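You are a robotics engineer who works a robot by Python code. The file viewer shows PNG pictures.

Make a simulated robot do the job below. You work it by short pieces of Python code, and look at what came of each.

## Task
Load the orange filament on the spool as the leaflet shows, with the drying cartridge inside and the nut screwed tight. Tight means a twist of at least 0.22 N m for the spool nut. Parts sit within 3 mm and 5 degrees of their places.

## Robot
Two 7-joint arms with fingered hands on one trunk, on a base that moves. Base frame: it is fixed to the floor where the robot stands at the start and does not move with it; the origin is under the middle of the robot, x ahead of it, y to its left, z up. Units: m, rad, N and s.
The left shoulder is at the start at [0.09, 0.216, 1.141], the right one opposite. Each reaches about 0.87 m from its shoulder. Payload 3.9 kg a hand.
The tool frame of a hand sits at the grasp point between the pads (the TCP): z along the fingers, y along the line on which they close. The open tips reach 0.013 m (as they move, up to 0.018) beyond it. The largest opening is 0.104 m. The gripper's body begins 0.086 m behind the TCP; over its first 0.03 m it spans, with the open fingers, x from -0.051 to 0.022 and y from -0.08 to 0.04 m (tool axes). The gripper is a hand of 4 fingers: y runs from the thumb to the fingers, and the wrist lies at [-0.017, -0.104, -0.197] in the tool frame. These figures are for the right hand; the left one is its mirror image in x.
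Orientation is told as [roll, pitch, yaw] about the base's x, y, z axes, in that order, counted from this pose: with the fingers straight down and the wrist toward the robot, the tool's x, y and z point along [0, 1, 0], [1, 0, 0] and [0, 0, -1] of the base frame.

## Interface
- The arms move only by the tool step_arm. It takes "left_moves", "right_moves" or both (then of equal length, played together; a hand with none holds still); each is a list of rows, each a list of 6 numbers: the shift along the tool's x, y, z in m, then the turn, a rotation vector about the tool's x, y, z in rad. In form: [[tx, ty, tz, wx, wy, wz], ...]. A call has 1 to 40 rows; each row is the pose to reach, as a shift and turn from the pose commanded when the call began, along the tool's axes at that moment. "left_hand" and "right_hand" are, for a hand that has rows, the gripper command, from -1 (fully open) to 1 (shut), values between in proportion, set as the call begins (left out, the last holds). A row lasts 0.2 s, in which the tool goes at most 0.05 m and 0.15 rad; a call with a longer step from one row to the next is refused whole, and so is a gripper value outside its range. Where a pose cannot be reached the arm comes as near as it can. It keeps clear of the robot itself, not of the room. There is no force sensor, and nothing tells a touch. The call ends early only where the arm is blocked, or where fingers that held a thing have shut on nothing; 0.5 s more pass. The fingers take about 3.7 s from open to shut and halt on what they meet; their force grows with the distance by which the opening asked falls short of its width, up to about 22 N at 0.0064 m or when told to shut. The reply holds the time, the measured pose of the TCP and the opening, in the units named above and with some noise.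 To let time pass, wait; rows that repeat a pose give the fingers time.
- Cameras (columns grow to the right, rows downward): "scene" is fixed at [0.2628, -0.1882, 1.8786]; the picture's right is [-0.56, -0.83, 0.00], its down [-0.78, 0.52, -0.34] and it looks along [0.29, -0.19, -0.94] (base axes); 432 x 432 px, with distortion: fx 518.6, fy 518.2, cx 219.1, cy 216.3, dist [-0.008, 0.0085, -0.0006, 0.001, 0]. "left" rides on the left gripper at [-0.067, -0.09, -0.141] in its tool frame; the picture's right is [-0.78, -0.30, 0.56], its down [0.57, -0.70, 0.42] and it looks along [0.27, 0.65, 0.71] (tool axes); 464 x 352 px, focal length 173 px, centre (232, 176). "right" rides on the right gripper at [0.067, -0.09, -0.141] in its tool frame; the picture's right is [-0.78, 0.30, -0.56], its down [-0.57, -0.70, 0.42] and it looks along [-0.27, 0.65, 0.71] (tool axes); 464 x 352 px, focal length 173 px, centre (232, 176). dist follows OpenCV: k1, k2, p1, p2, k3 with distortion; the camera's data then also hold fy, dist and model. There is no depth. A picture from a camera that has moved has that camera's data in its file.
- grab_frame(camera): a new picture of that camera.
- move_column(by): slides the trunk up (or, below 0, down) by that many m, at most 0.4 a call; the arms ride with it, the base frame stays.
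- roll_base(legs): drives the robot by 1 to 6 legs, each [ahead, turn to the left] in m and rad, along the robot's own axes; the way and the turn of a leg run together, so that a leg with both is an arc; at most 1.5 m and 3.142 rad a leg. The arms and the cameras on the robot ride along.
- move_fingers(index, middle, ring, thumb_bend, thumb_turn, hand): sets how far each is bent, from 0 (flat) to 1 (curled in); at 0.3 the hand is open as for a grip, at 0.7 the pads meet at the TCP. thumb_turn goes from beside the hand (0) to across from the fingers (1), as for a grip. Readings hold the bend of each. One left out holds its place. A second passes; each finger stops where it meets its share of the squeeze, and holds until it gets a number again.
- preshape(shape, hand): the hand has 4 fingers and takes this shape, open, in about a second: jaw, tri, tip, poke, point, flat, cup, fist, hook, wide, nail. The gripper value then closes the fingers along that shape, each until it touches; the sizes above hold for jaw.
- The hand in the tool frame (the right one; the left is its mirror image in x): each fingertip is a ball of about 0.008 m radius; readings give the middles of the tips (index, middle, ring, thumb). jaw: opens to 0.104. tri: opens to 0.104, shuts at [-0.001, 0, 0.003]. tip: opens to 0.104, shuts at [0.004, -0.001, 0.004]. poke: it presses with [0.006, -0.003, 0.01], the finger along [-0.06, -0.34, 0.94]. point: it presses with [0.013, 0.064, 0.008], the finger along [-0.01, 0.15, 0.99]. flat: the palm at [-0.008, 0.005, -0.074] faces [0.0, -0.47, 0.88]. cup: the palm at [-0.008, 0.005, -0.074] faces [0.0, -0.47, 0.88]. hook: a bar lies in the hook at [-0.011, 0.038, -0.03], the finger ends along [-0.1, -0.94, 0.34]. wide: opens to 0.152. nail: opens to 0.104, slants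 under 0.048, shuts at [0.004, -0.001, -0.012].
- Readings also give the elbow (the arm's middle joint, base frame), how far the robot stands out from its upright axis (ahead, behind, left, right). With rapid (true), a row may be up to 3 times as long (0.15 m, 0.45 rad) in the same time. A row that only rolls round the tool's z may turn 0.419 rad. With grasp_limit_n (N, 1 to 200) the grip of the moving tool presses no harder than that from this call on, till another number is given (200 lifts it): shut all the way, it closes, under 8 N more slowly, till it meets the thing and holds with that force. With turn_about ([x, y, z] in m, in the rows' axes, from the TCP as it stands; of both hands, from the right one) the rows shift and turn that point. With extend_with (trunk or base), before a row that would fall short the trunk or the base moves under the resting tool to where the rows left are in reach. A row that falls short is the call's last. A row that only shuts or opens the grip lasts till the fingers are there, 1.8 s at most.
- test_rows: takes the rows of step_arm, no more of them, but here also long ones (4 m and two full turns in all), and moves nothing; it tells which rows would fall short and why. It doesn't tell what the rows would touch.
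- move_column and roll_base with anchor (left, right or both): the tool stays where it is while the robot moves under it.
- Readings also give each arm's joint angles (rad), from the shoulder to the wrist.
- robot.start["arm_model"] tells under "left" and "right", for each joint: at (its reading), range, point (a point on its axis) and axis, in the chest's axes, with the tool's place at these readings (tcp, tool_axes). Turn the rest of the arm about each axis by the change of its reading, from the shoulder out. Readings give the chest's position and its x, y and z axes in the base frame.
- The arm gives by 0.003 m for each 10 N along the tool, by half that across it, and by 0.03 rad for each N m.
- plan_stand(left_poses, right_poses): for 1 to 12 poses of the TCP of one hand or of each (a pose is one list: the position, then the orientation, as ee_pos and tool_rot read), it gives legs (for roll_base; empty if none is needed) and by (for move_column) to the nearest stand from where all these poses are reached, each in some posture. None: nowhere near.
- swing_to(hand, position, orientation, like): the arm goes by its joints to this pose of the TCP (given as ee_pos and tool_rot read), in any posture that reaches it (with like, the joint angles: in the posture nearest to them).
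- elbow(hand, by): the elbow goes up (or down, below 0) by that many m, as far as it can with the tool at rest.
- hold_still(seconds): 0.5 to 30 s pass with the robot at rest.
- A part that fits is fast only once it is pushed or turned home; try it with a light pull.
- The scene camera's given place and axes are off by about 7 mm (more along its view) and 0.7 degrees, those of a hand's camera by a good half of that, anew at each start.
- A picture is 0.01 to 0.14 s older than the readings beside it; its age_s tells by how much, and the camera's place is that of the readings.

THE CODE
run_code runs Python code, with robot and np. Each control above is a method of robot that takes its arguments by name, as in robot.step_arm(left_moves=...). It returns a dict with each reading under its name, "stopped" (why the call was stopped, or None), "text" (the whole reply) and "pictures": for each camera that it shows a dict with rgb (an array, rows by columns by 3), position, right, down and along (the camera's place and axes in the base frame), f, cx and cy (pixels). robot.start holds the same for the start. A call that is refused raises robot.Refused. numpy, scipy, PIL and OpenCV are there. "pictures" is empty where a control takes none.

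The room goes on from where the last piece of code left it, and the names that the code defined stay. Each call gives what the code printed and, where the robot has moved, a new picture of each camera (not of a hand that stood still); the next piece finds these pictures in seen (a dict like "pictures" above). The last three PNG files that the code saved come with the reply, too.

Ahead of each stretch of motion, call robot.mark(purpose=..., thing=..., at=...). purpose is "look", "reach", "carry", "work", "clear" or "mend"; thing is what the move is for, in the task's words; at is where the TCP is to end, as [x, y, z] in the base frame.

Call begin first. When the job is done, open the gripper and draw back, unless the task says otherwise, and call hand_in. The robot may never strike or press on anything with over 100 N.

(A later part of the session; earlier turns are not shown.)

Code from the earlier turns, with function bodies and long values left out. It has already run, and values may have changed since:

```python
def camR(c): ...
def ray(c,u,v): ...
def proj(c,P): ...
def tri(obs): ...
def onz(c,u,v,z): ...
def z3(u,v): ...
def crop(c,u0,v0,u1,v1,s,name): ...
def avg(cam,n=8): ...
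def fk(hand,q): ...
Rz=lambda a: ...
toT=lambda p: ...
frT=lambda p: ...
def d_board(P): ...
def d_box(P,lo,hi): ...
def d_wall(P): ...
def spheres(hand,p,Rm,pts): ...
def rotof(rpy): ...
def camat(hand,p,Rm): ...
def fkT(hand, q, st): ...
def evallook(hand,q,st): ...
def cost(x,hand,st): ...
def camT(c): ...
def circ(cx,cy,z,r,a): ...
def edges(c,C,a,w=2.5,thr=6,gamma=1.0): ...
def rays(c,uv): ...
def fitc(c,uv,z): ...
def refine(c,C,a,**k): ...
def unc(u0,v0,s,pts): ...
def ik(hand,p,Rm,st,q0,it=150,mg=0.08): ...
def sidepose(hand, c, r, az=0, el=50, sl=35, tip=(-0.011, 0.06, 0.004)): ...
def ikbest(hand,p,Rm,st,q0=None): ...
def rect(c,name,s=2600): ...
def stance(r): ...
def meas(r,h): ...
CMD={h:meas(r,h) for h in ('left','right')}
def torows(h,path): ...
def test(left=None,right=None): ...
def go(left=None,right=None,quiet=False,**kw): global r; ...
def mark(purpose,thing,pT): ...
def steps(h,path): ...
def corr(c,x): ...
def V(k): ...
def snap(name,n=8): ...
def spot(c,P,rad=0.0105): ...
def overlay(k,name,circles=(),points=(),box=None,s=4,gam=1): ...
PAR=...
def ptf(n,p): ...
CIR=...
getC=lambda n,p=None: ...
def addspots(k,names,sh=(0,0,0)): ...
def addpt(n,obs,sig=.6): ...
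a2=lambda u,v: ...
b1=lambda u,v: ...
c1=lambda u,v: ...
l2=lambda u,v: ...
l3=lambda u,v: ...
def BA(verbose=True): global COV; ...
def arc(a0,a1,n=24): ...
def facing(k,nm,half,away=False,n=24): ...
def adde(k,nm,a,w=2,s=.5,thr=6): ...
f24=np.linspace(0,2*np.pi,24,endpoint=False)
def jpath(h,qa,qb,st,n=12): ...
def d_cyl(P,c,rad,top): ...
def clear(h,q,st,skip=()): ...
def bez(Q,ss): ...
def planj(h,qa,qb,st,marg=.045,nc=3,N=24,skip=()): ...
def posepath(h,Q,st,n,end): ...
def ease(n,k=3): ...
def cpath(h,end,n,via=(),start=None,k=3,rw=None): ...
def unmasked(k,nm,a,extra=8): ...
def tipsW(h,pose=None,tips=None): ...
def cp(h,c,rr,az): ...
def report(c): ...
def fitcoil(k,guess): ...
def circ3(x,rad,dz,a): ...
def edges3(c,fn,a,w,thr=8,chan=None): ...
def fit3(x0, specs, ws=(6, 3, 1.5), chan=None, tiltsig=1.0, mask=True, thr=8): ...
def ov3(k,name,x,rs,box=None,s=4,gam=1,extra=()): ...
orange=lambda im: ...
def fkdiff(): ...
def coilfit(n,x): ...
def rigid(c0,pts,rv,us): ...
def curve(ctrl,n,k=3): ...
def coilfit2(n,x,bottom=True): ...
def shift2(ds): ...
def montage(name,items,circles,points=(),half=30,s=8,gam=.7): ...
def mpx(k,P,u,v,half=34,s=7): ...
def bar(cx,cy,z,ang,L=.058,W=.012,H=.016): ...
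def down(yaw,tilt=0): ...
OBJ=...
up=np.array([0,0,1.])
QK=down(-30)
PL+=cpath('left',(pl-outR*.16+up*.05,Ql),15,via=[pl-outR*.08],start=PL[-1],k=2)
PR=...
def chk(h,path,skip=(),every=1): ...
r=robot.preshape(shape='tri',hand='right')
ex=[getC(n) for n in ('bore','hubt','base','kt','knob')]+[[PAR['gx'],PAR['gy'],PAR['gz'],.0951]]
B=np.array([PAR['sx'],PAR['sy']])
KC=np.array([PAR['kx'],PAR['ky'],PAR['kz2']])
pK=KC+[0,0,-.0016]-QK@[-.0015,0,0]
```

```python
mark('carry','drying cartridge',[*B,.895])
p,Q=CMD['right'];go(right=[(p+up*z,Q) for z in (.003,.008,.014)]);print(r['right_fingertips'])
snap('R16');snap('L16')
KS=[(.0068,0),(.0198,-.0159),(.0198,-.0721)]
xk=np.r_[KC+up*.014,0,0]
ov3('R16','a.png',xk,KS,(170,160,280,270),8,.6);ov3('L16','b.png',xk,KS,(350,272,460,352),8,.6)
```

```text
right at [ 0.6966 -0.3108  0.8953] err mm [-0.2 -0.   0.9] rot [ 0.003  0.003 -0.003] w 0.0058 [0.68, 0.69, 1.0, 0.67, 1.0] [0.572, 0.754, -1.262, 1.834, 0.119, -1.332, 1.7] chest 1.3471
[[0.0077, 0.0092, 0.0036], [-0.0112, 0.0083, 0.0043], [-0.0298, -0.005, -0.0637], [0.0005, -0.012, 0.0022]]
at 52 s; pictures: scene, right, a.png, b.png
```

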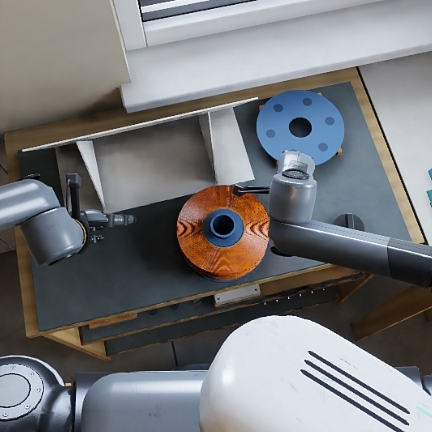

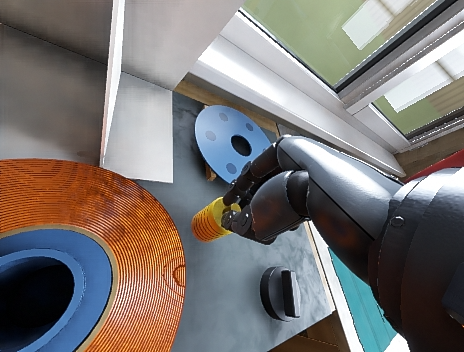

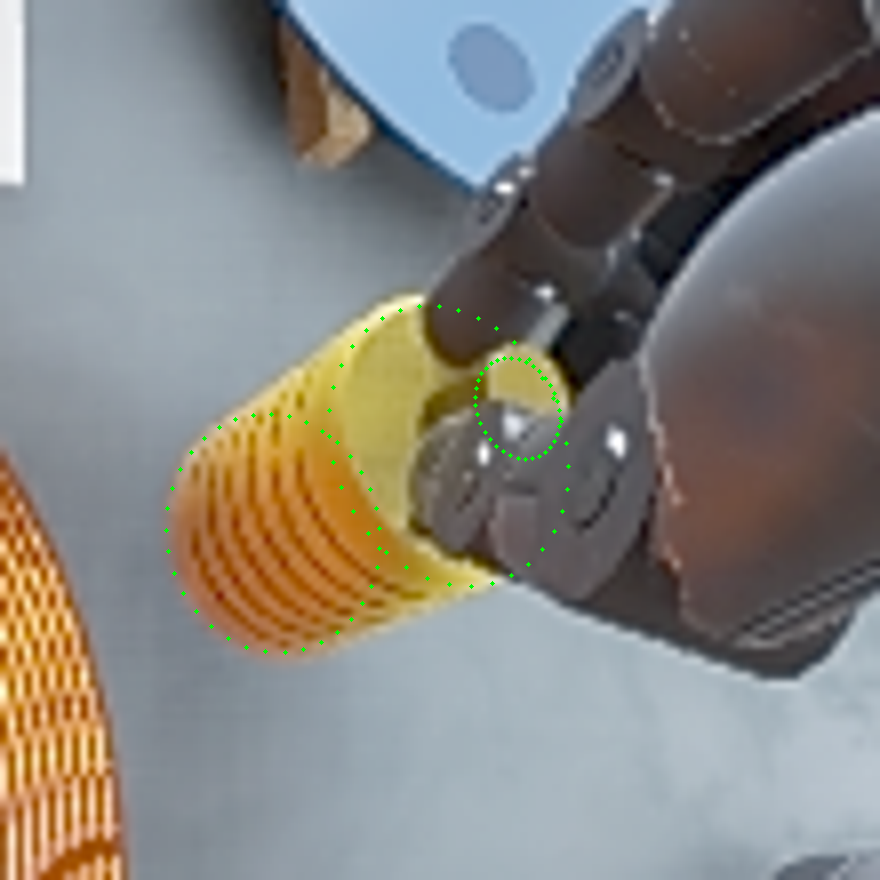

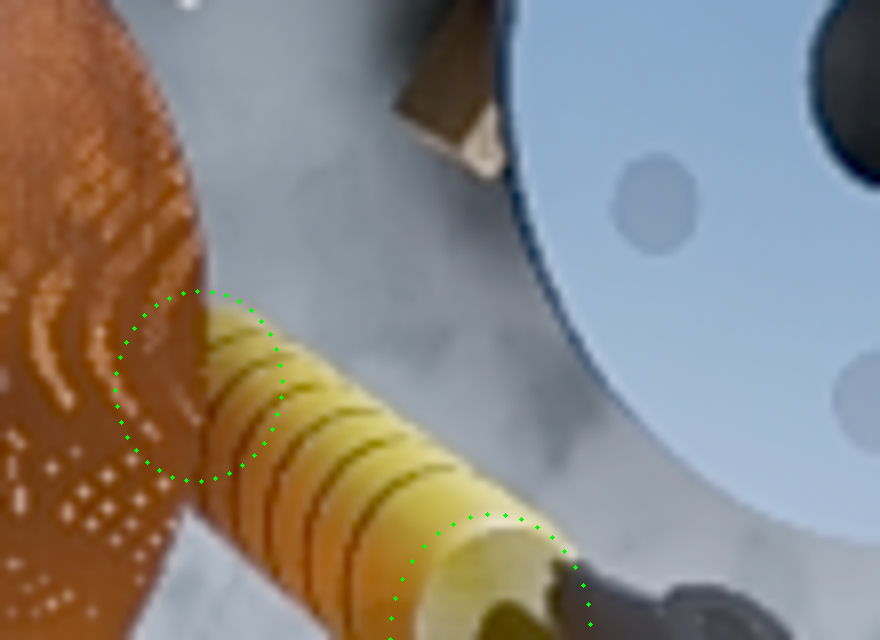

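```python
p,Q=CMD['right'];off=pK-KC
tgt=np.r_[B+off[:2],.964]
PR=cpath('right',(tgt,Q),14,via=[np.r_[p[:2],.97],np.r_[p[:2],.985],np.r_[tgt[:2],.985]],k=4)
print([(round(np.hypot(*(a[0][:2]-off[:2]-B)),3),round(a[0][2]-.0705,3)) for a in PR])
o=test(right=PR);go(right=PR)
for k in ('R17','L17','S17'): snap(k)
xk=np.r_[B,.964+.0016+.0005,0,0];ex=[getC('bore2'),getC('hubt2')]
ov3('R17','a.png',xk,KS,(150,170,270,290),8,.6,ex);ov3('L17','b.png',xk,KS,(270,262,400,352),8,.6,ex);ov3('S17','c.png',xk,KS,(180,170,270,260),8,.6,ex)
```

```text
[(np.float64(0.149), np.float64(0.829)), (np.float64(0.149), np.float64(0.838)), (np.float64(0.148), np.float64(0.853)), (np.float64(0.145), np.float64(0.871)), (np.float64(0.135), np.float64(0.888)), (np.float64(0.119), np.float64(0.898)), (np.float64(0.101), np.float64(0.904)), (np.float64(0.082), np.float64(0.907)), (np.float64(0.063), np.float64(0.908)), (np.float64(0.044), np.float64(0.907)), (np.float64(0.025), np.float64(0.905)), (np.float64(0.011), np.float64(0.902)), (np.float64(0.002), np.float64(0.898)), (np.float64(0.0), np.float64(0.894))]
every row is in reach
right fingertips at the last pose, as now bent (base frame): [[0.554, -0.391, 0.961], [0.539, -0.402, 0.96], [0.515, -0.404, 1.028], [0.534, -0.379, 0.963]]
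right at [ 0.6449 -0.1698  0.963 ] err mm [-0.2  1.2 -1. ] rot [ 0.001  0.004 -0.003] w 0.0058 [0.68, 0.69, 1.0, 0.67, 1.0] [0.653, 0.478, -1.351, 1.986, 0.098, -1.763, 1.805] chest 1.3461
at 55 s; pictures: scene, right, a.png, b.png, c.png
```

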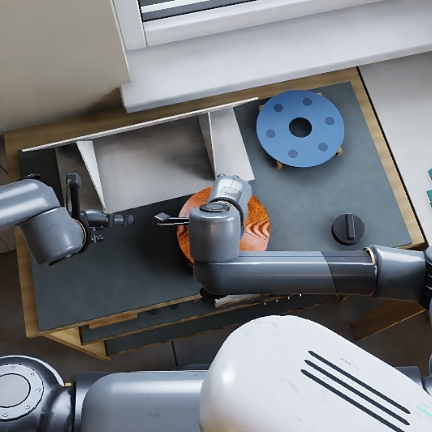

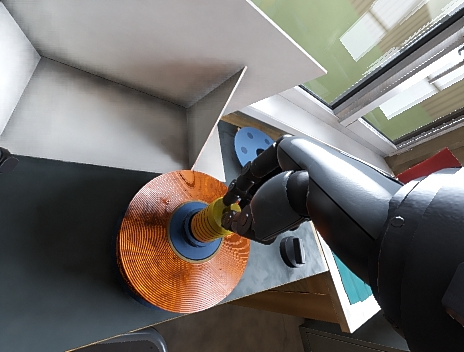

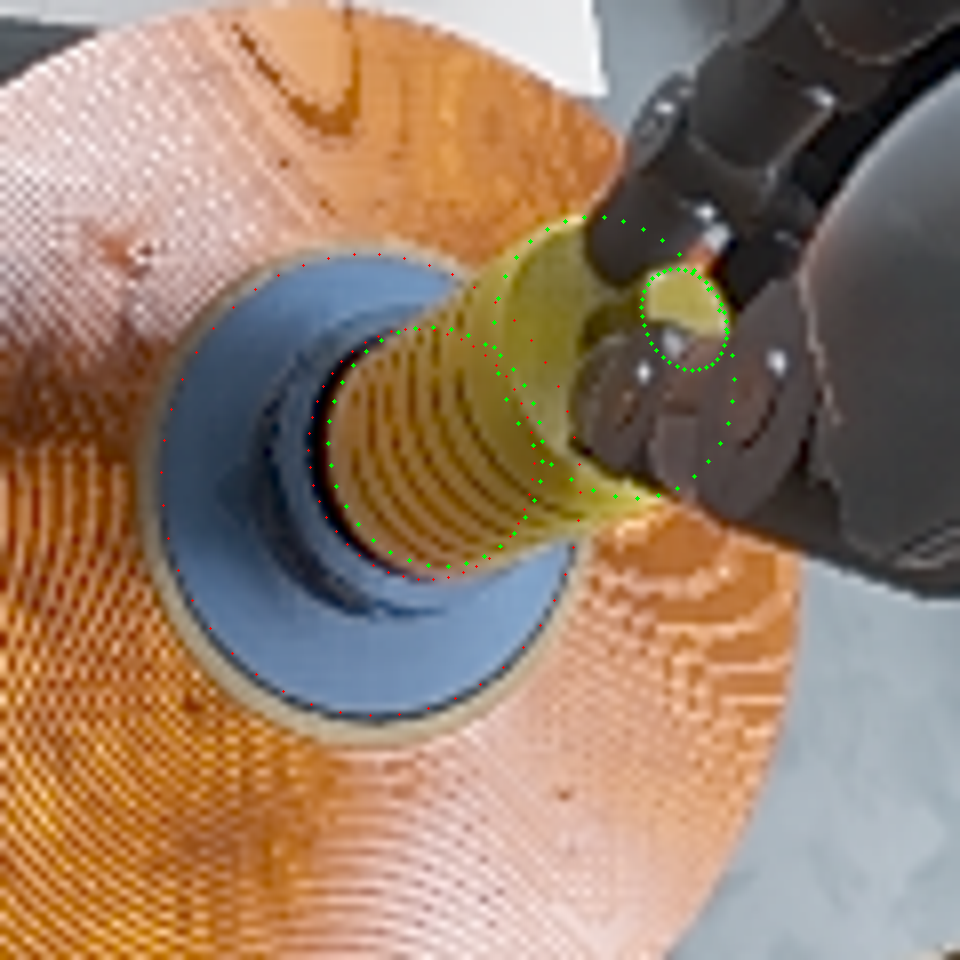

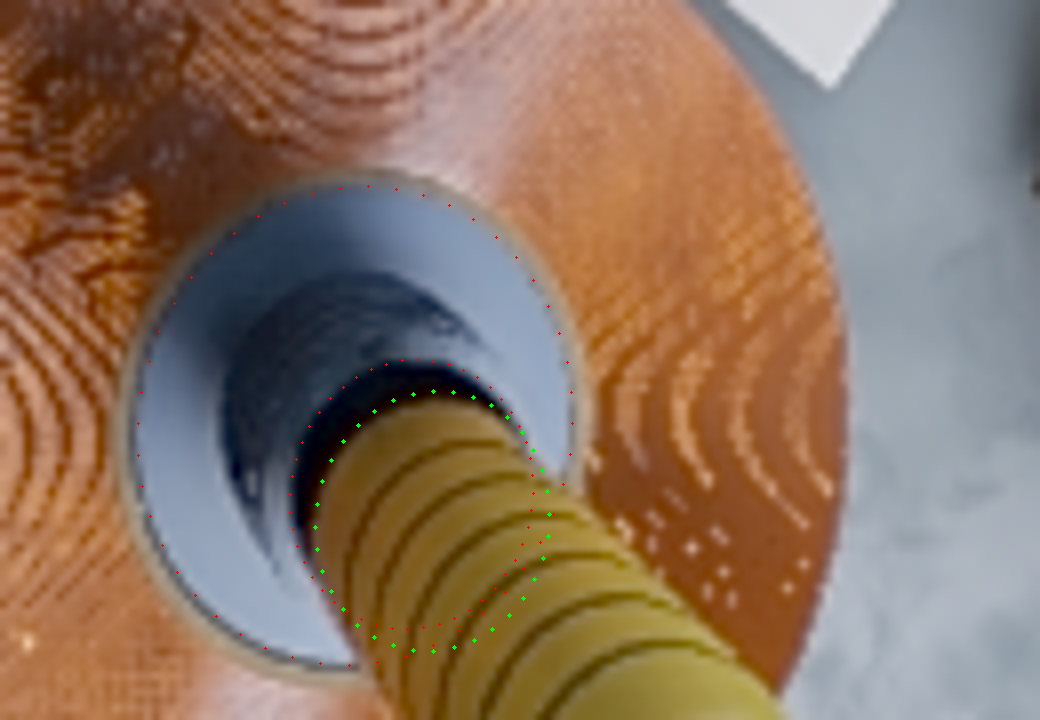

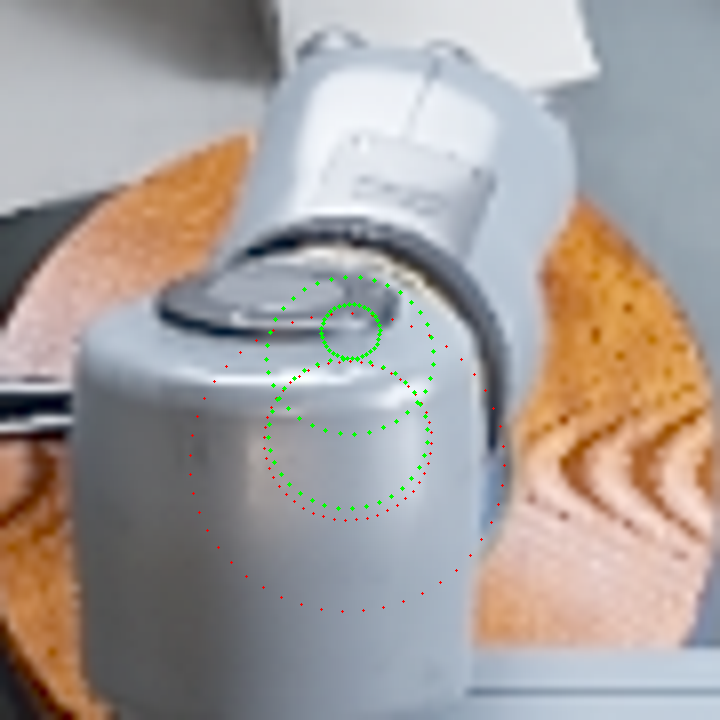

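```python
p,Q=CMD['right'];go(right=[(p+[.0009,0,z],Q) for z in (-.001,-.004,-.008,-.013,-.02)])
for k in ('R18','L18'): snap(k,4)
xk=np.r_[B,CMD['right'][0][2]+.002,0,0]
ov3('R18','a.png',xk,KS,(150,170,270,290),6,.6,ex);ov3('L18','b.png',xk,KS,(270,262,400,352),6,.6,ex)
```

```text
right at [ 0.6467 -0.171   0.9443] err mm [ 0.6 -0.   0.3] rot [ 0.001  0.004 -0.003] w 0.0058 [0.68, 0.69, 1.0, 0.67, 1.0] [0.637, 0.471, -1.372, 1.939, 0.077, -1.716, 1.817] chest 1.3461
at 56 s; pictures: scene, right, a.png, b.png
```

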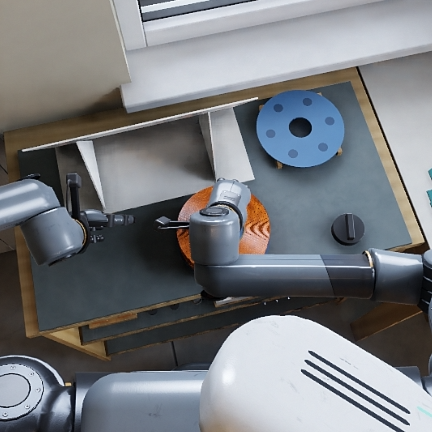

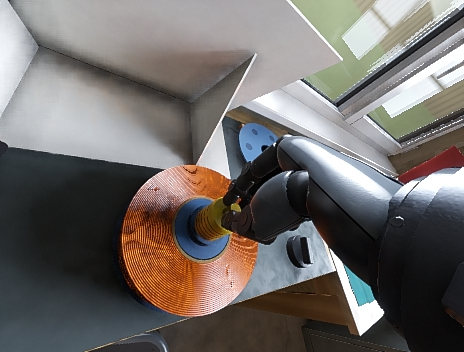

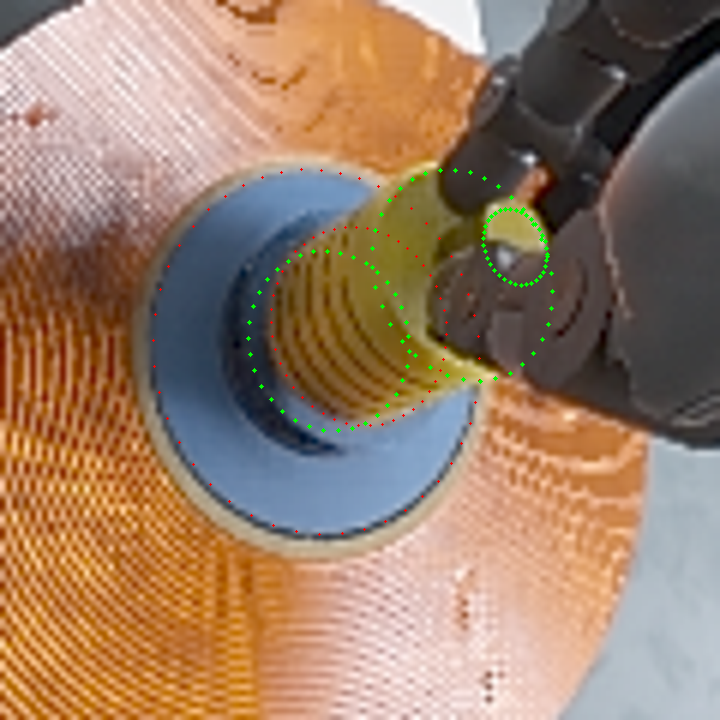

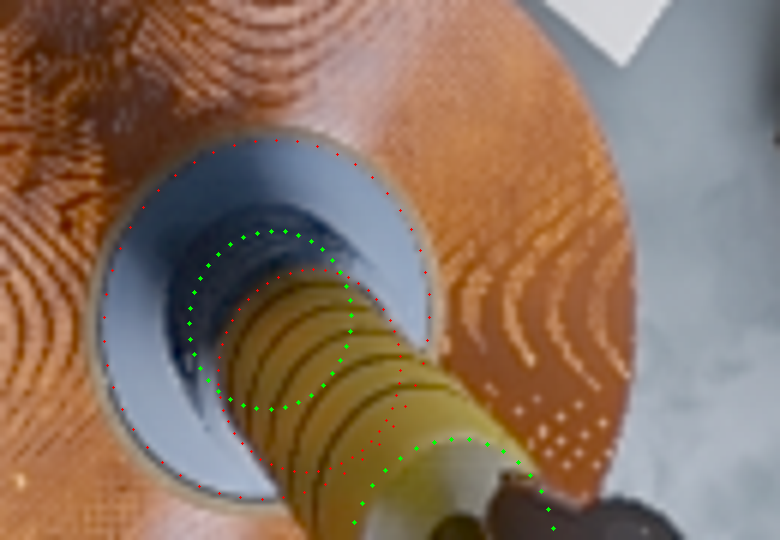

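```python
p,Q=CMD['right'];go(right=cpath('right',(np.r_[p[0]-.0006,p[1],.899],Q),7,k=3))
gv=lambda w:float(1-2*w/.104)
mark('clear','drying cartridge',[*B,.96])
go(right=[CMD['right']],right_hand=gv(.0128));print(r['right_fingertips'])
for k in ('R19','L19'): snap(k,4)
xk=np.r_[B,.8867,0,0]
ov3('R19','a.png',xk,KS[:2],(160,160,280,280),7,.5,ex);ov3('L19','b.png',xk,KS[:2],(270,262,400,352),7,.5,ex)
```

```text
right at [ 0.6436 -0.1703  0.9003] err mm [-1.8  0.7  1.3] rot [ 0.001  0.004 -0.003] w 0.0058 [0.68, 0.69, 1.0, 0.67, 1.0] [0.613, 0.456, -1.431, 1.831, 0.035, -1.618, 1.862] chest 1.3459
right at [ 0.6447 -0.1706  0.8998] err mm [-0.8  0.4  0.8] rot [ 0.003  0.003 -0.003] w 0.0109 [0.65, 0.65, 0.96, 0.66, 1.0] [0.614, 0.456, -1.429, 1.831, 0.037, -1.618, 1.862] chest 1.3459
[[0.0081, 0.0139, 0.0039], [-0.0112, 0.0134, 0.0035], [-0.0304, -0.0073, -0.0551], [-0.0003, -0.015, 0.0025]]
at 59 s; pictures: scene, right, a.png, b.png
```

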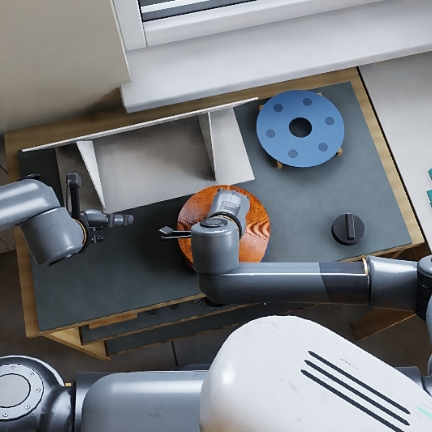

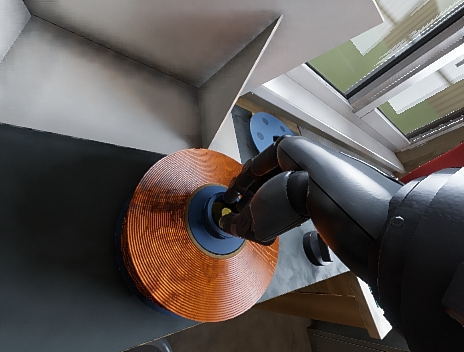

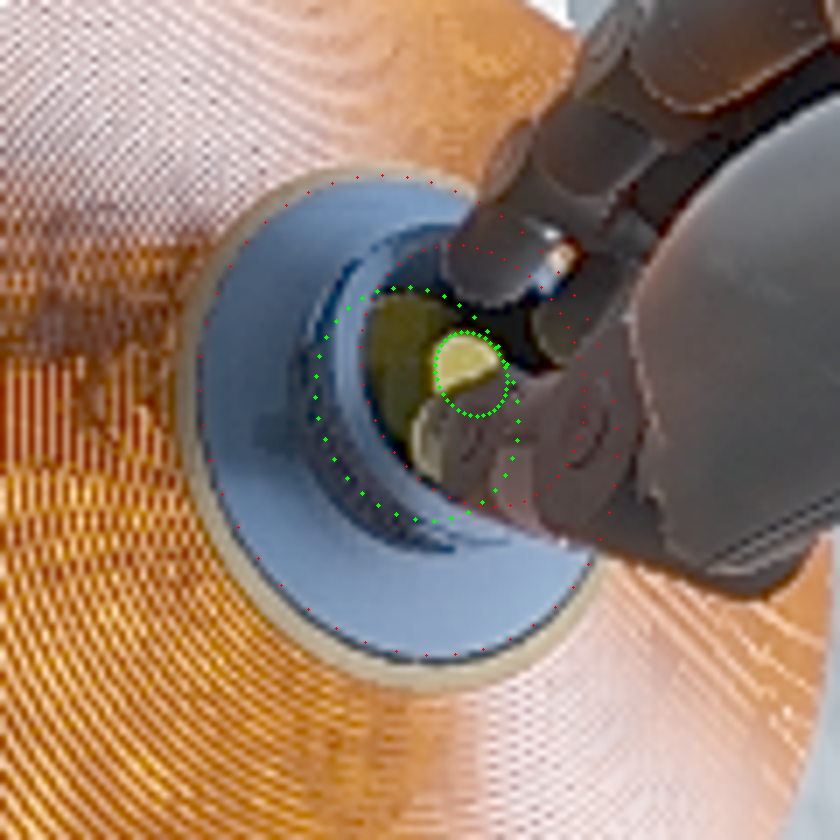

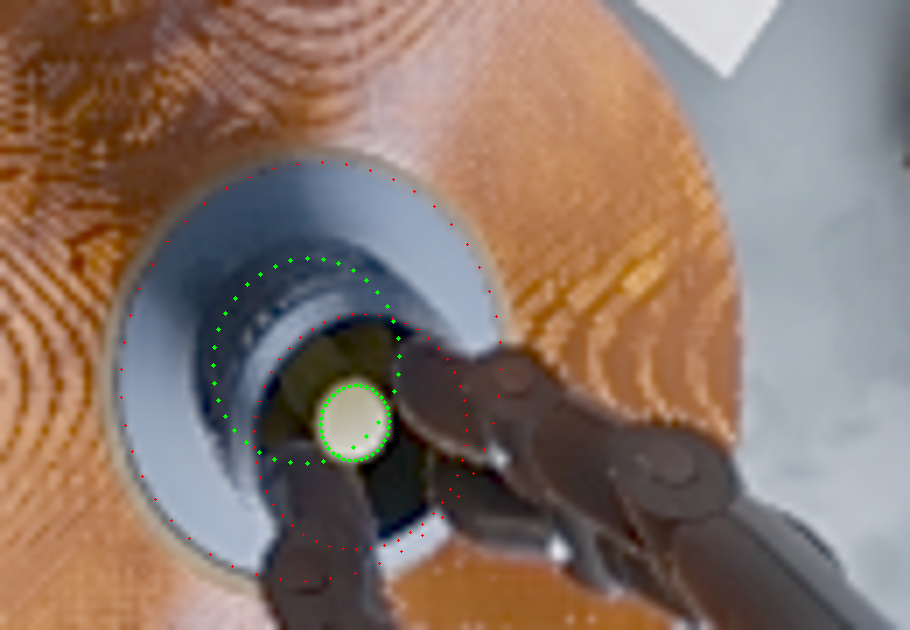

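```python
toe=tri([(V('S1'),*z3(648,541)),(V('R0'),*z3(598,447)),(V('R4'),*z3(708,208)),(V('L13'),*unc(200,152,4,[(574,346)])[0])]);gt=tri([(V('S1'),*z3(627,340)),(V('R0'),*z3(727,313)),(V('R17'),246,66)]);gb=tri([(V('R4'),*z3(484,92)),(V('L13'),*unc(200,152,4,[(784,58)])[0]),(V('R2'),*a2(527,198))])
print(toe,gt,gb,tri([(V('R13'),*unc(0,30,3,[(503,216)])[0]),(V('R2'),*a2(702,274))]),ptf('bTR',PAR))
GU=np.array([toe[0]*(1-a-b)+gt[0]*a+gb[0]*b for a in np.linspace(0,1,25) for b in np.linspace(0,1,8) if a+b<=1.001])
_db=d_board if '_db' not in globals() else _db
def d_board(P): return np.minimum(_db(P),np.linalg.norm(P[:,None]-GU[None],axis=2).min(1))
st=stance(r);FC=np.array([PAR['fx'],PAR['fy'],PAR['fz']-.0035]);SC=np.r_[B,.8733+.001]
def rim2(h,c,rr,az,roll,t1,t2):
    # two tips (tool frame; t1 the forward one) on a level chord of the circle rr; roll = lean of the wrist outward from upright
    s=1 if h=='right' else -1;az,roll=np.radians([az,roll]);out=Rz(az)@[0,-s,0];fw=Rz(az)@[1,0,0]
    t1,t2=np.array(t1),np.array(t2);m=(t1+t2)/2;L=t1-t2;ln=np.linalg.norm(L);L=L/ln
    w=np.array([-0.017*s,-.104,-.197])-m;w-=L*(w@L);w/=np.linalg.norm(w);W=up*np.cos(roll)+out*np.sin(roll)
    Rm=np.c_[fw,W,np.cross(fw,W)]@np.c_[L,w,np.cross(L,w)].T
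    return np.array(c)+out*np.sqrt(rr**2-ln**2/4)-Rm@m,Rm
ql=np.array([1.3,.4,-1.7,1.2,-2.2,.8,0])
for cz in (1.345,1.27):
  s2=(*st[:3],cz)
  for az in (5,18):
    for dy in (.02,.035):
        for roll in (10,25,40):
            o=[]
            for c in (FC,FC+[-.06,0,.05],SC+[0,0,.03]):
                P=rim2('left',c,.107,az,roll,(-.012,.059,.003),(.033,.059-dy,0));q,e=ikbest('left',*P,s2,ql);C,rr=spheres('left',*fkT('left',q,s2));o+=[q.round(1),round(e,3),(d_board(C)-rr).min().round(3)]
            print(cz,az,dy,roll,'n',(P[1].T@Rz(np.radians(az))@[0,-1,0]).round(2),*o[:3],o[5],*o[6:8])
```

```text
(array([ 0.7713, -0.1866,  0.816 ]), [array([0.2, 1.3]), array([-0.8,  0.2]), array([-1.5, -1.6]), array([ 1.3, -0.2])]) (array([ 0.8266, -0.1863,  1.0163]), [array([ 0.2, -0.7]), array([-0.4, -0.3]), array([0.2, 0.8])]) (array([ 0.9458, -0.184 ,  0.8128]), [array([-0.1, -0.1]), array([ 0.1, -0.1]), array([-0. ,  0.1])]) (array([ 0.9541, -0.2676,  0.8142]), [array([-0. , -0.8]), array([-0. ,  0.4])]) [ 0.8019 -0.2718  1.0733]
1.345 5 0.02 10 n [-0.25 -0.66  0.71] [ 1.2 -0.1 -1.3  0.2 -1.9  0.8 -1. ] 0.001 -0.013 0.008 [ 1.   1.1 -1.5  2.1 -2.4  1.1 -0. ] 0.0
1.345 5 0.02 25 n [-0.15 -0.47  0.87] [ 1.1  0.2 -1.5  0.6 -1.7  0.5 -0.9] 0.0 -0.005 -0.016 [ 0.2  1.1 -0.8  2.2 -2.4  0.9 -0.5] 0.0
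1.345 5 0.02 40 n [-0.05 -0.26  0.97] [ 0.9  0.3 -1.3  0.7 -1.4  0.3 -1.3] 0.0 -0.018 -0.013 [-0.2  1.  -0.5  2.1 -2.2  0.6 -0.9] 0.0
1.345 5 0.035 10 n [-0.44 -0.63  0.64] [ 1.2 -0.1 -1.5  0.3 -2.   0.7 -0.9] 0.0 0.015 0.035 [ 1.2  1.  -1.7  2.1 -2.5  1.1 -0. ] 0.0
1.345 5 0.035 25 n [-0.32 -0.48  0.82] [ 1.1  0.2 -1.6  0.7 -2.   0.5 -0.7] 0.0 -0.026 0.012 [ 0.1  1.  -0.8  2.2 -2.7  1.  -0.6] 0.0
1.345 5 0.035 40 n [-0.17 -0.3   0.94] [ 1.   0.3 -1.5  0.7 -2.   0.2 -0.8] 0.0 -0.016 0.016 [-0.4  0.7 -0.3  2.1 -2.4  0.7 -1.3] 0.0
1.345 18 0.02 10 n [-0.25 -0.66  0.71] [ 1.2 -0.1 -1.5  0.3 -1.9  0.8 -0.6] 0.001 0.009 0.018 [ 1.2  0.9 -1.7  2.1 -2.4  1.1  0.4] 0.0
1.345 18 0.02 25 n [-0.15 -0.47  0.87] [ 1.2  0.2 -1.6  0.7 -2.   0.6 -0.2] 0.0 -0.026 0.015 [ 0.4  1.1 -1.1  2.3 -2.7  1.   0. ] 0.0
1.345 18 0.02 40 n [-0.05 -0.26  0.97] [ 1.   0.3 -1.5  0.9 -2.4  0.4  0. ] 0.0 -0.003 0.031 [-0.5  0.6 -0.3  2.2 -2.6  0.8 -0.9] 0.0
1.345 18 0.035 10 n [-0.44 -0.63  0.64] [ 1.2 -0.1 -1.5  0.3 -2.1  0.9 -0.6] 0.001 0.034 0.053 [ 1.4  0.8 -1.9  2.1 -2.4  1.2  0.4] 0.0
1.345 18 0.035 25 n [-0.32 -0.48  0.82] [ 1.2  0.1 -1.8  0.7 -2.1  0.6 -0.2] 0.0 0.001 0.04 [ 1.   1.  -1.7  2.3 -2.8  1.2  0.3] 0.0
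1.345 18 0.035 40 n [-0.17 -0.3   0.94] [ 1.2  0.2 -1.7  0.9 -2.6  0.5  0.3] 0.0 0.019 0.051 [-0.7  0.3 -0.2  2.2 -2.7  0.8 -1.4] 0.0
1.27 5 0.02 10 n [-0.25 -0.66  0.71] [ 1.3  0.2 -1.6  0.7 -1.7  0.9 -0.7] 0.0 -0.014 0.008 [ 1.2  1.2 -1.5  2.2 -2.2  1.1 -0.1] 0.0
1.27 5 0.02 25 n [-0.15 -0.47  0.87] [ 1.2  0.4 -1.5  0.9 -1.8  0.6 -0.7] 0.0 -0.005 -0.016 [ 0.4  1.3 -0.8  2.3 -2.3  1.  -0.4] 0.0
1.27 5 0.02 40 n [-0.05 -0.26  0.97] [ 1.1  0.5 -1.4  1.  -1.7  0.4 -0.8] 0.0 -0.018 -0.013 [-0.1  1.2 -0.4  2.2 -2.1  0.7 -0.8] 0.0
1.27 5 0.035 10 n [-0.44 -0.63  0.64] [ 1.3  0.2 -1.6  0.7 -1.9  0.9 -0.7] 0.0 0.014 0.035 [ 1.3  1.1 -1.7  2.3 -2.3  1.2 -0.1] 0.0
1.27 5 0.035 25 n [-0.32 -0.48  0.82] [ 1.3  0.4 -1.6  1.  -2.   0.6 -0.6] 0.0 -0.026 0.012 [ 0.3  1.2 -0.8  2.4 -2.5  1.1 -0.5] 0.0
1.27 5 0.035 40 n [-0.17 -0.3   0.94] [ 1.1  0.5 -1.5  1.1 -2.2  0.4 -0.5] 0.0 -0.016 0.016 [-0.3  0.9 -0.3  2.3 -2.4  0.8 -1.1] 0.0
1.27 18 0.02 10 n [-0.25 -0.66  0.71] [ 1.4  0.1 -1.6  0.7 -1.8  1.  -0.4] 0.0 0.009 0.018 [ 1.4  1.1 -1.7  2.3 -2.2  1.2  0.4] 0.0
1.27 18 0.02 25 n [-0.15 -0.47  0.87] [ 1.3  0.3 -1.6  1.  -2.   0.7 -0.1] 0.0 -0.026 0.015 [ 0.7  1.3 -1.1  2.4 -2.5  1.1  0.1] 0.0
1.27 18 0.02 40 n [-0.05 -0.26  0.97] [ 1.2  0.5 -1.5  1.2 -2.3  0.5  0.2] 0.0 -0.003 0.031 [-0.4  0.8 -0.3  2.4 -2.5  0.9 -0.6] 0.0
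1.27 18 0.035 10 n [-0.44 -0.63  0.64] [ 1.4  0.1 -1.7  0.7 -1.9  1.  -0.4] 0.0 0.035 0.053 [ 1.6  0.9 -1.9  2.3 -2.2  1.2  0.4] 0.0
1.27 18 0.035 25 n [-0.32 -0.48  0.82] [ 1.4  0.3 -1.7  1.  -2.1  0.8 -0.1] 0.0 0.001 0.04 [ 1.2  1.2 -1.7  2.4 -2.6  1.2  0.4] 0.0
1.27 18 0.035 40 n [-0.17 -0.3   0.94] [ 1.3  0.4 -1.7  1.2 -2.5  0.6  0.3] 0.0 0.019 0.051 [-0.6  0.5 -0.2  2.4 -2.8  1.  -1. ] 0.0
at 59 s; pictures: none, as the robot has not moved
```

```python
BBOT=np.array([0.951,0,0.812]);BTOP=np.array([0.801,0,1.074]);bu=(BTOP-BBOT);BH=np.linalg.norm(bu);bu/=BH
AZF=17;FC=np.array([PAR['fx'],PAR['fy'],PAR['fz']-.003])
TL=[(-.012,.059,.003),(.0315,.019,0)];TR=(-.0114,.06,.0037)
def fp(h,c,rr,az=None):
    az=AZF if az is None else az
    if h=='left': return rim2('left',c,rr,az,12,*TL)
    p,Q=sidepose('right',c,rr,az-8,42,45,tip=TR)
    return np.array(c)+Rz(np.radians(az))@[0,-rr,0]-Q@TR,Q
qr=np.array([.5,.5,-.6,1.4,.6,-.9,1.8])
for cz in (1.30,1.27):
  s2=(*st[:3],cz)
  for nm,c,rr in (('pre',FC+[-.01,0,.03],.122),('grip',FC,.107),('lift',FC+[-.03,0,.04],.107),('mid',FC+[-.12,.06,.075],.107),('over',SC+[0,0,.03],.107),('set',SC,.107)):
    o=[]
    for h,q0 in (('left',ql),('right',qr)):
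        q,e=ikbest(h,*fp(h,c,rr),s2,q0);C,r_=spheres(h,*fkT(h,q,s2));o+=[q.round(1),round(e,3),(d_board(C)-r_).min().round(3),(d_wall(C)-r_).min().round(3)]
    print(cz,nm,*o)
for h in ('left','right'):
    p,Q=fp(h,FC,.107);print(h,p,'normal in tool',Q.T@Rz(np.radians(AZF))@[0,1 if h=='right' else -1,0],'up in tool',Q.T@up,'cam',camat(h,p,Q)['position'],proj(camat(h,p,Q),FC))
```

```text
1.3 pre [ 1.4  0.2 -1.7  0.9 -2.   1.  -0.3] 0.0 0.025 0.103 [ 0.5  0.6 -0.4  1.2  1.1 -0.7  1.2] 0.0 0.171 0.047
1.3 grip [ 1.3  0.  -1.7  0.7 -2.   0.9 -0.5] 0.0 0.04 0.093 [ 0.5  0.6 -0.4  1.1  1.1 -0.7  1.1] 0.0 0.162 0.043
1.3 lift [ 1.4  0.2 -1.7  0.9 -2.   1.  -0.3] 0.0 0.044 0.119 [ 0.4  0.6 -0.4  1.4  1.  -0.7  1.3] 0.0 0.165 0.072
1.3 mid [ 1.6  0.4 -1.8  1.5 -2.1  1.1  0.1] 0.0 0.063 0.209 [ 0.   0.6 -0.2  1.9  0.8 -0.9  1.5] 0.0 0.16 0.162
1.3 over [ 1.6  0.8 -2.   2.2 -2.4  1.2  0.4] 0.0 0.179 0.299 [-0.3  0.4 -0.6  2.2  0.1 -0.9  1.8] 0.0 0.125 0.252
1.3 set [ 1.5  0.8 -2.   2.2 -2.5  1.2  0.4] 0.0 0.173 0.299 [-0.3  0.4 -0.6  2.1  0.1 -0.8  1.8] 0.0 0.119 0.251
1.27 pre [ 1.5  0.2 -1.7  1.  -2.   1.  -0.3] 0.0 0.025 0.103 [ 0.4  0.6 -0.4  1.3  1.1 -0.8  1.2] 0.0 0.171 0.047
1.27 grip [ 1.4  0.1 -1.7  0.8 -2.   1.  -0.4] 0.0 0.04 0.093 [ 0.5  0.6 -0.4  1.2  1.1 -0.7  1.2] 0.0 0.162 0.043
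1.27 lift [ 1.5  0.2 -1.7  1.  -2.   1.  -0.3] 0.0 0.044 0.119 [ 0.3  0.7 -0.3  1.5  1.  -0.8  1.3] 0.0 0.165 0.072
1.27 mid [ 1.6  0.4 -1.8  1.6 -2.   1.1  0.1] 0.0 0.063 0.209 [ 0.   0.6 -0.2  2.   0.8 -0.9  1.5] 0.0 0.16 0.162
1.27 over [ 1.6  0.9 -1.9  2.3 -2.3  1.2  0.4] 0.0 0.179 0.299 [-0.3  0.4 -0.6  2.3  0.1 -1.   1.8] 0.0 0.125 0.252
1.27 set [ 1.6  0.8 -2.   2.2 -2.4  1.2  0.4] 0.0 0.173 0.299 [-0.3  0.4 -0.6  2.2  0.1 -0.9  1.8] 0.0 0.119 0.251
left [ 0.8135 -0.3347  0.8507] normal in tool [-0.4988 -0.5901  0.6348] up in tool [-0.459  -0.4414 -0.771 ] cam [ 0.7955 -0.3377  1.0308] [[297.0731 224.2232]]
right [ 0.8536 -0.4687  0.8664] normal in tool [-0.0931 -0.7734  0.6271] up in tool [ 0.7431 -0.4731 -0.4731] cam [ 0.7827 -0.516   1.0254] [[208.3047 248.9246]]
at 59 s; pictures: none, as the robot has not moved
```

```python
mark('reach','spool lid disc',fp('left',FC,.107)[0])
r=robot.move_fingers(index=0.30,middle=0.92,ring=0.61,hand='left');print(r['left_bend'],r['left_fingertips'])
DZ=.055
preL=fp('left',FC+[-.025,-.005,.03+DZ],.118);preR=fp('right',FC+[-.02,0,.03+DZ],.125)
pr,Qr=CMD['right'];pl,Ql=CMD['left']
PR=cpath('right',preR,20,via=[pr+up*.06,pr+[.03,-.14,.08]],k=3,rw=lambda a:(a-.08)/.92)
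PL=cpath('left',preL,20,via=[pl+[-.01,-.01,.06],np.array([.64,-.2,.97]),np.array([.70,-.35,.96])],k=5)
print(steps('left',PL),steps('right',PR));OBJ.pop('cart');chk('left',PL);chk('right',PR)
def mutual(PL,PR):
    qa,qb=np.array(r['left_joint angles']),np.array(r['right_joint angles']);o=[]
    for a,b in zip(PL,PR):
        qa=ik('left',*a,st,qa,mg=.02)[0];qb=ik('right',*b,st,qb,mg=.02)[0];A,ra=spheres('left',*fkT('left',qa,st));Bb,rb=spheres('right',*fkT('right',qb,st))
        o.append(round(float((np.linalg.norm(A[:,None]-Bb[None],axis=2)-ra[:,None]-rb[None]).min()),3))
    print('mutual',o)
mutual(PL,PR);o=test(left=PL,right=PR)
```

```text
[0.31, 0.66, 0.61, 0.47, 0.97] [[-0.0115, 0.0566, 0.0029], [0.0108, 0.0172, -0.0009], [0.0308, 0.0198, -0.0003], [-0.0022, -0.0381, 0.0031]]
(np.float64(0.026966562875136667), 0.01394826965059258) (np.float64(0.022180624835667944), 0.07172005216871227)
left [0.092, 0.098, 0.105, 0.107, 0.085, 0.064, 0.047, 0.038, 0.036, 0.031, 0.021, 0.018, 0.024, 0.027, 0.024, 0.031, 0.044, 0.048, 0.04, 0.036] [ 1.23  0.21 -1.4   1.   -2.32  1.16 -0.41]
right [0.019, 0.029, 0.037, 0.045, 0.053, 0.061, 0.071, 0.082, 0.086, 0.091, 0.099, 0.111, 0.124, 0.129, 0.118, 0.104, 0.09, 0.076, 0.066, 0.061] [ 0.56  0.88 -0.77  1.3   1.34 -0.5   1.33]
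mutual [0.06, 0.06, 0.067, 0.073, 0.077, 0.081, 0.078, 0.07, 0.061, 0.054, 0.048, 0.044, 0.04, 0.037, 0.034, 0.031, 0.033, 0.044, 0.055, 0.06]
every row is in reach
left fingertips at the last pose, as now bent (base frame): [[0.666, -0.563, 0.914], [0.622, -0.57, 0.924], [0.61, -0.558, 0.913], [0.592, -0.61, 0.952]]
right fingertips at the last pose, as now bent (base frame): [[0.624, -0.762, 0.949], [0.612, -0.759, 0.935], [0.553, -0.774, 0.958], [0.608, -0.738, 0.957]]
at 60 s; pictures: scene
```

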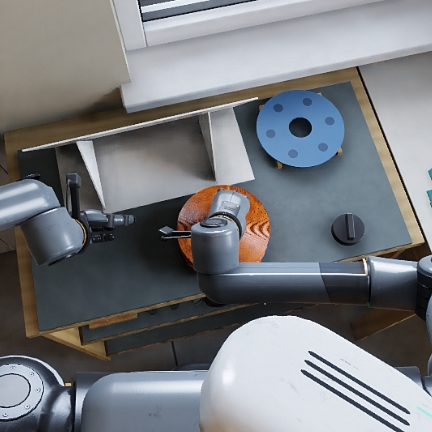

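```python
PL=cpath('left',preL,22,via=[pl+[-.01,-.01,.07],np.array([.63,-.2,1.0]),np.array([.69,-.34,.97])],k=7)
PR=cpath('right',preR,22,via=[pr+up*.06,pr+[.03,-.17,.08]],k=2,rw=lambda a:(a-.08)/.92)
chk('left',PL);chk('left',PL,('hub','coil'));mutual(PL,PR)
o=test(left=PL,right=PR)
if 'every row' in o['text']:
    go(left=PL,right=PR,right_hand=-1,grasp_limit_n=200);print(r['left_fingertips'],r['right_fingertips'])
    r=robot.move_column(by=-DZ);print(r['stopped'],r['chest position'])
    for h in CMD: CMD[h]=(CMD[h][0]-up*DZ,CMD[h][1]);print(h,meas(r,h)[0]-CMD[h][0],r[h+'_bend'],r[h+'_fingertips'],tipsW(h))
    st=stance(r)
    for k in ('L20','R20','S20'): snap(k)
    ex=[getC('fl'),getC('flh')]
    overlay('L20','a.png',ex,tipsW('left'),(170,110,420,330),5,.7);overlay('R20','b.png',ex,tipsW('right'),(80,130,330,350),5,.7)
```

```text
left [0.091, 0.095, 0.102, 0.11, 0.109, 0.093, 0.075, 0.06, 0.053, 0.052, 0.043, 0.035, 0.031, 0.033, 0.038, 0.032, 0.033, 0.041, 0.049, 0.044, 0.039, 0.036] [ 1.23  0.21 -1.41  1.   -2.31  1.16 -0.4 ]
left [0.091, 0.095, 0.102, 0.11, 0.118, 0.119, 0.119, 0.118, 0.118, 0.116, 0.101, 0.086, 0.076, 0.07, 0.07, 0.065, 0.063, 0.061, 0.052, 0.044, 0.039, 0.036] [ 1.23  0.21 -1.41  1.   -2.31  1.16 -0.4 ]
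mutual [0.063, 0.07, 0.081, 0.088, 0.092, 0.093, 0.093, 0.092, 0.086, 0.075, 0.065, 0.055, 0.046, 0.037, 0.028, 0.02, 0.015, 0.016, 0.024, 0.037, 0.053, 0.06]
every row is in reach
left fingertips at the last pose, as now bent (base frame): [[0.666, -0.563, 0.914], [0.622, -0.57, 0.924], [0.61, -0.558, 0.913], [0.592, -0.61, 0.952]]
right fingertips at the last pose, as now bent (base frame): [[0.624, -0.762, 0.949], [0.612, -0.759, 0.935], [0.553, -0.774, 0.958], [0.608, -0.738, 0.957]]
left at [ 0.7858 -0.3275  0.9366] err mm [0.7 1.3 0.9] rot [-0.004  0.001  0.002] w 0.0808 [0.31, 0.92, 0.61, 0.45, 0.97] [1.229, 0.213, -1.405, 1.007, -2.32, 1.157, -0.403] chest 1.3462
right at [ 0.8391 -0.485   0.9521] err mm [0.2 0.9 0.7] rot [ 0.005 -0.002 -0.001] w 0.0946 [0.31, 0.3, 0.95, 0.35, 0.98] [0.592, 0.915, -0.848, 1.312, 1.382, -0.45, 1.36] chest 1.3462
[[-0.0115, 0.0566, 0.0029], [0.011, -0.0131, -0.0415], [0.0308, 0.0197, 0.001], [-0.0022, -0.0381, 0.0031]] [[0.012, 0.0597, 0.0027], [-0.0105, 0.0607, 0.0045], [-0.0296, -0.0064, -0.055], [-0.0005, -0.0602, 0.0011]]
None [0.1636, -0.1592, 1.292]
left [0.0002 0.0005 0.0007] [0.31, 0.92, 0.61, 0.45, 0.97] [[-0.0115, 0.0566, 0.0029], [0.011, -0.0131, -0.0415], [0.0308, 0.0197, 0.001], [-0.0022, -0.0381, 0.0031]] [[ 0.8227 -0.29    0.8594]
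 [ 0.76   -0.3107  0.914 ]
 [ 0.7688 -0.3059  0.8576]
 [ 0.7699 -0.3597  0.897 ]]
right [0.0007 0.0005 0.0006] [0.31, 0.3, 0.95, 0.35, 0.98] [[0.012, 0.0597, 0.0027], [-0.0105, 0.0607, 0.0045], [-0.0296, -0.0064, -0.055], [-0.0005, -0.0602, 0.0011]] [[ 0.8862 -0.5188  0.8764]
 [ 0.8727 -0.5203  0.8583]
 [ 0.7935 -0.5275  0.904 ]
 [ 0.8018 -0.4475  0.9246]]
at 67 s; pictures: scene, right, left, a.png, b.png
```

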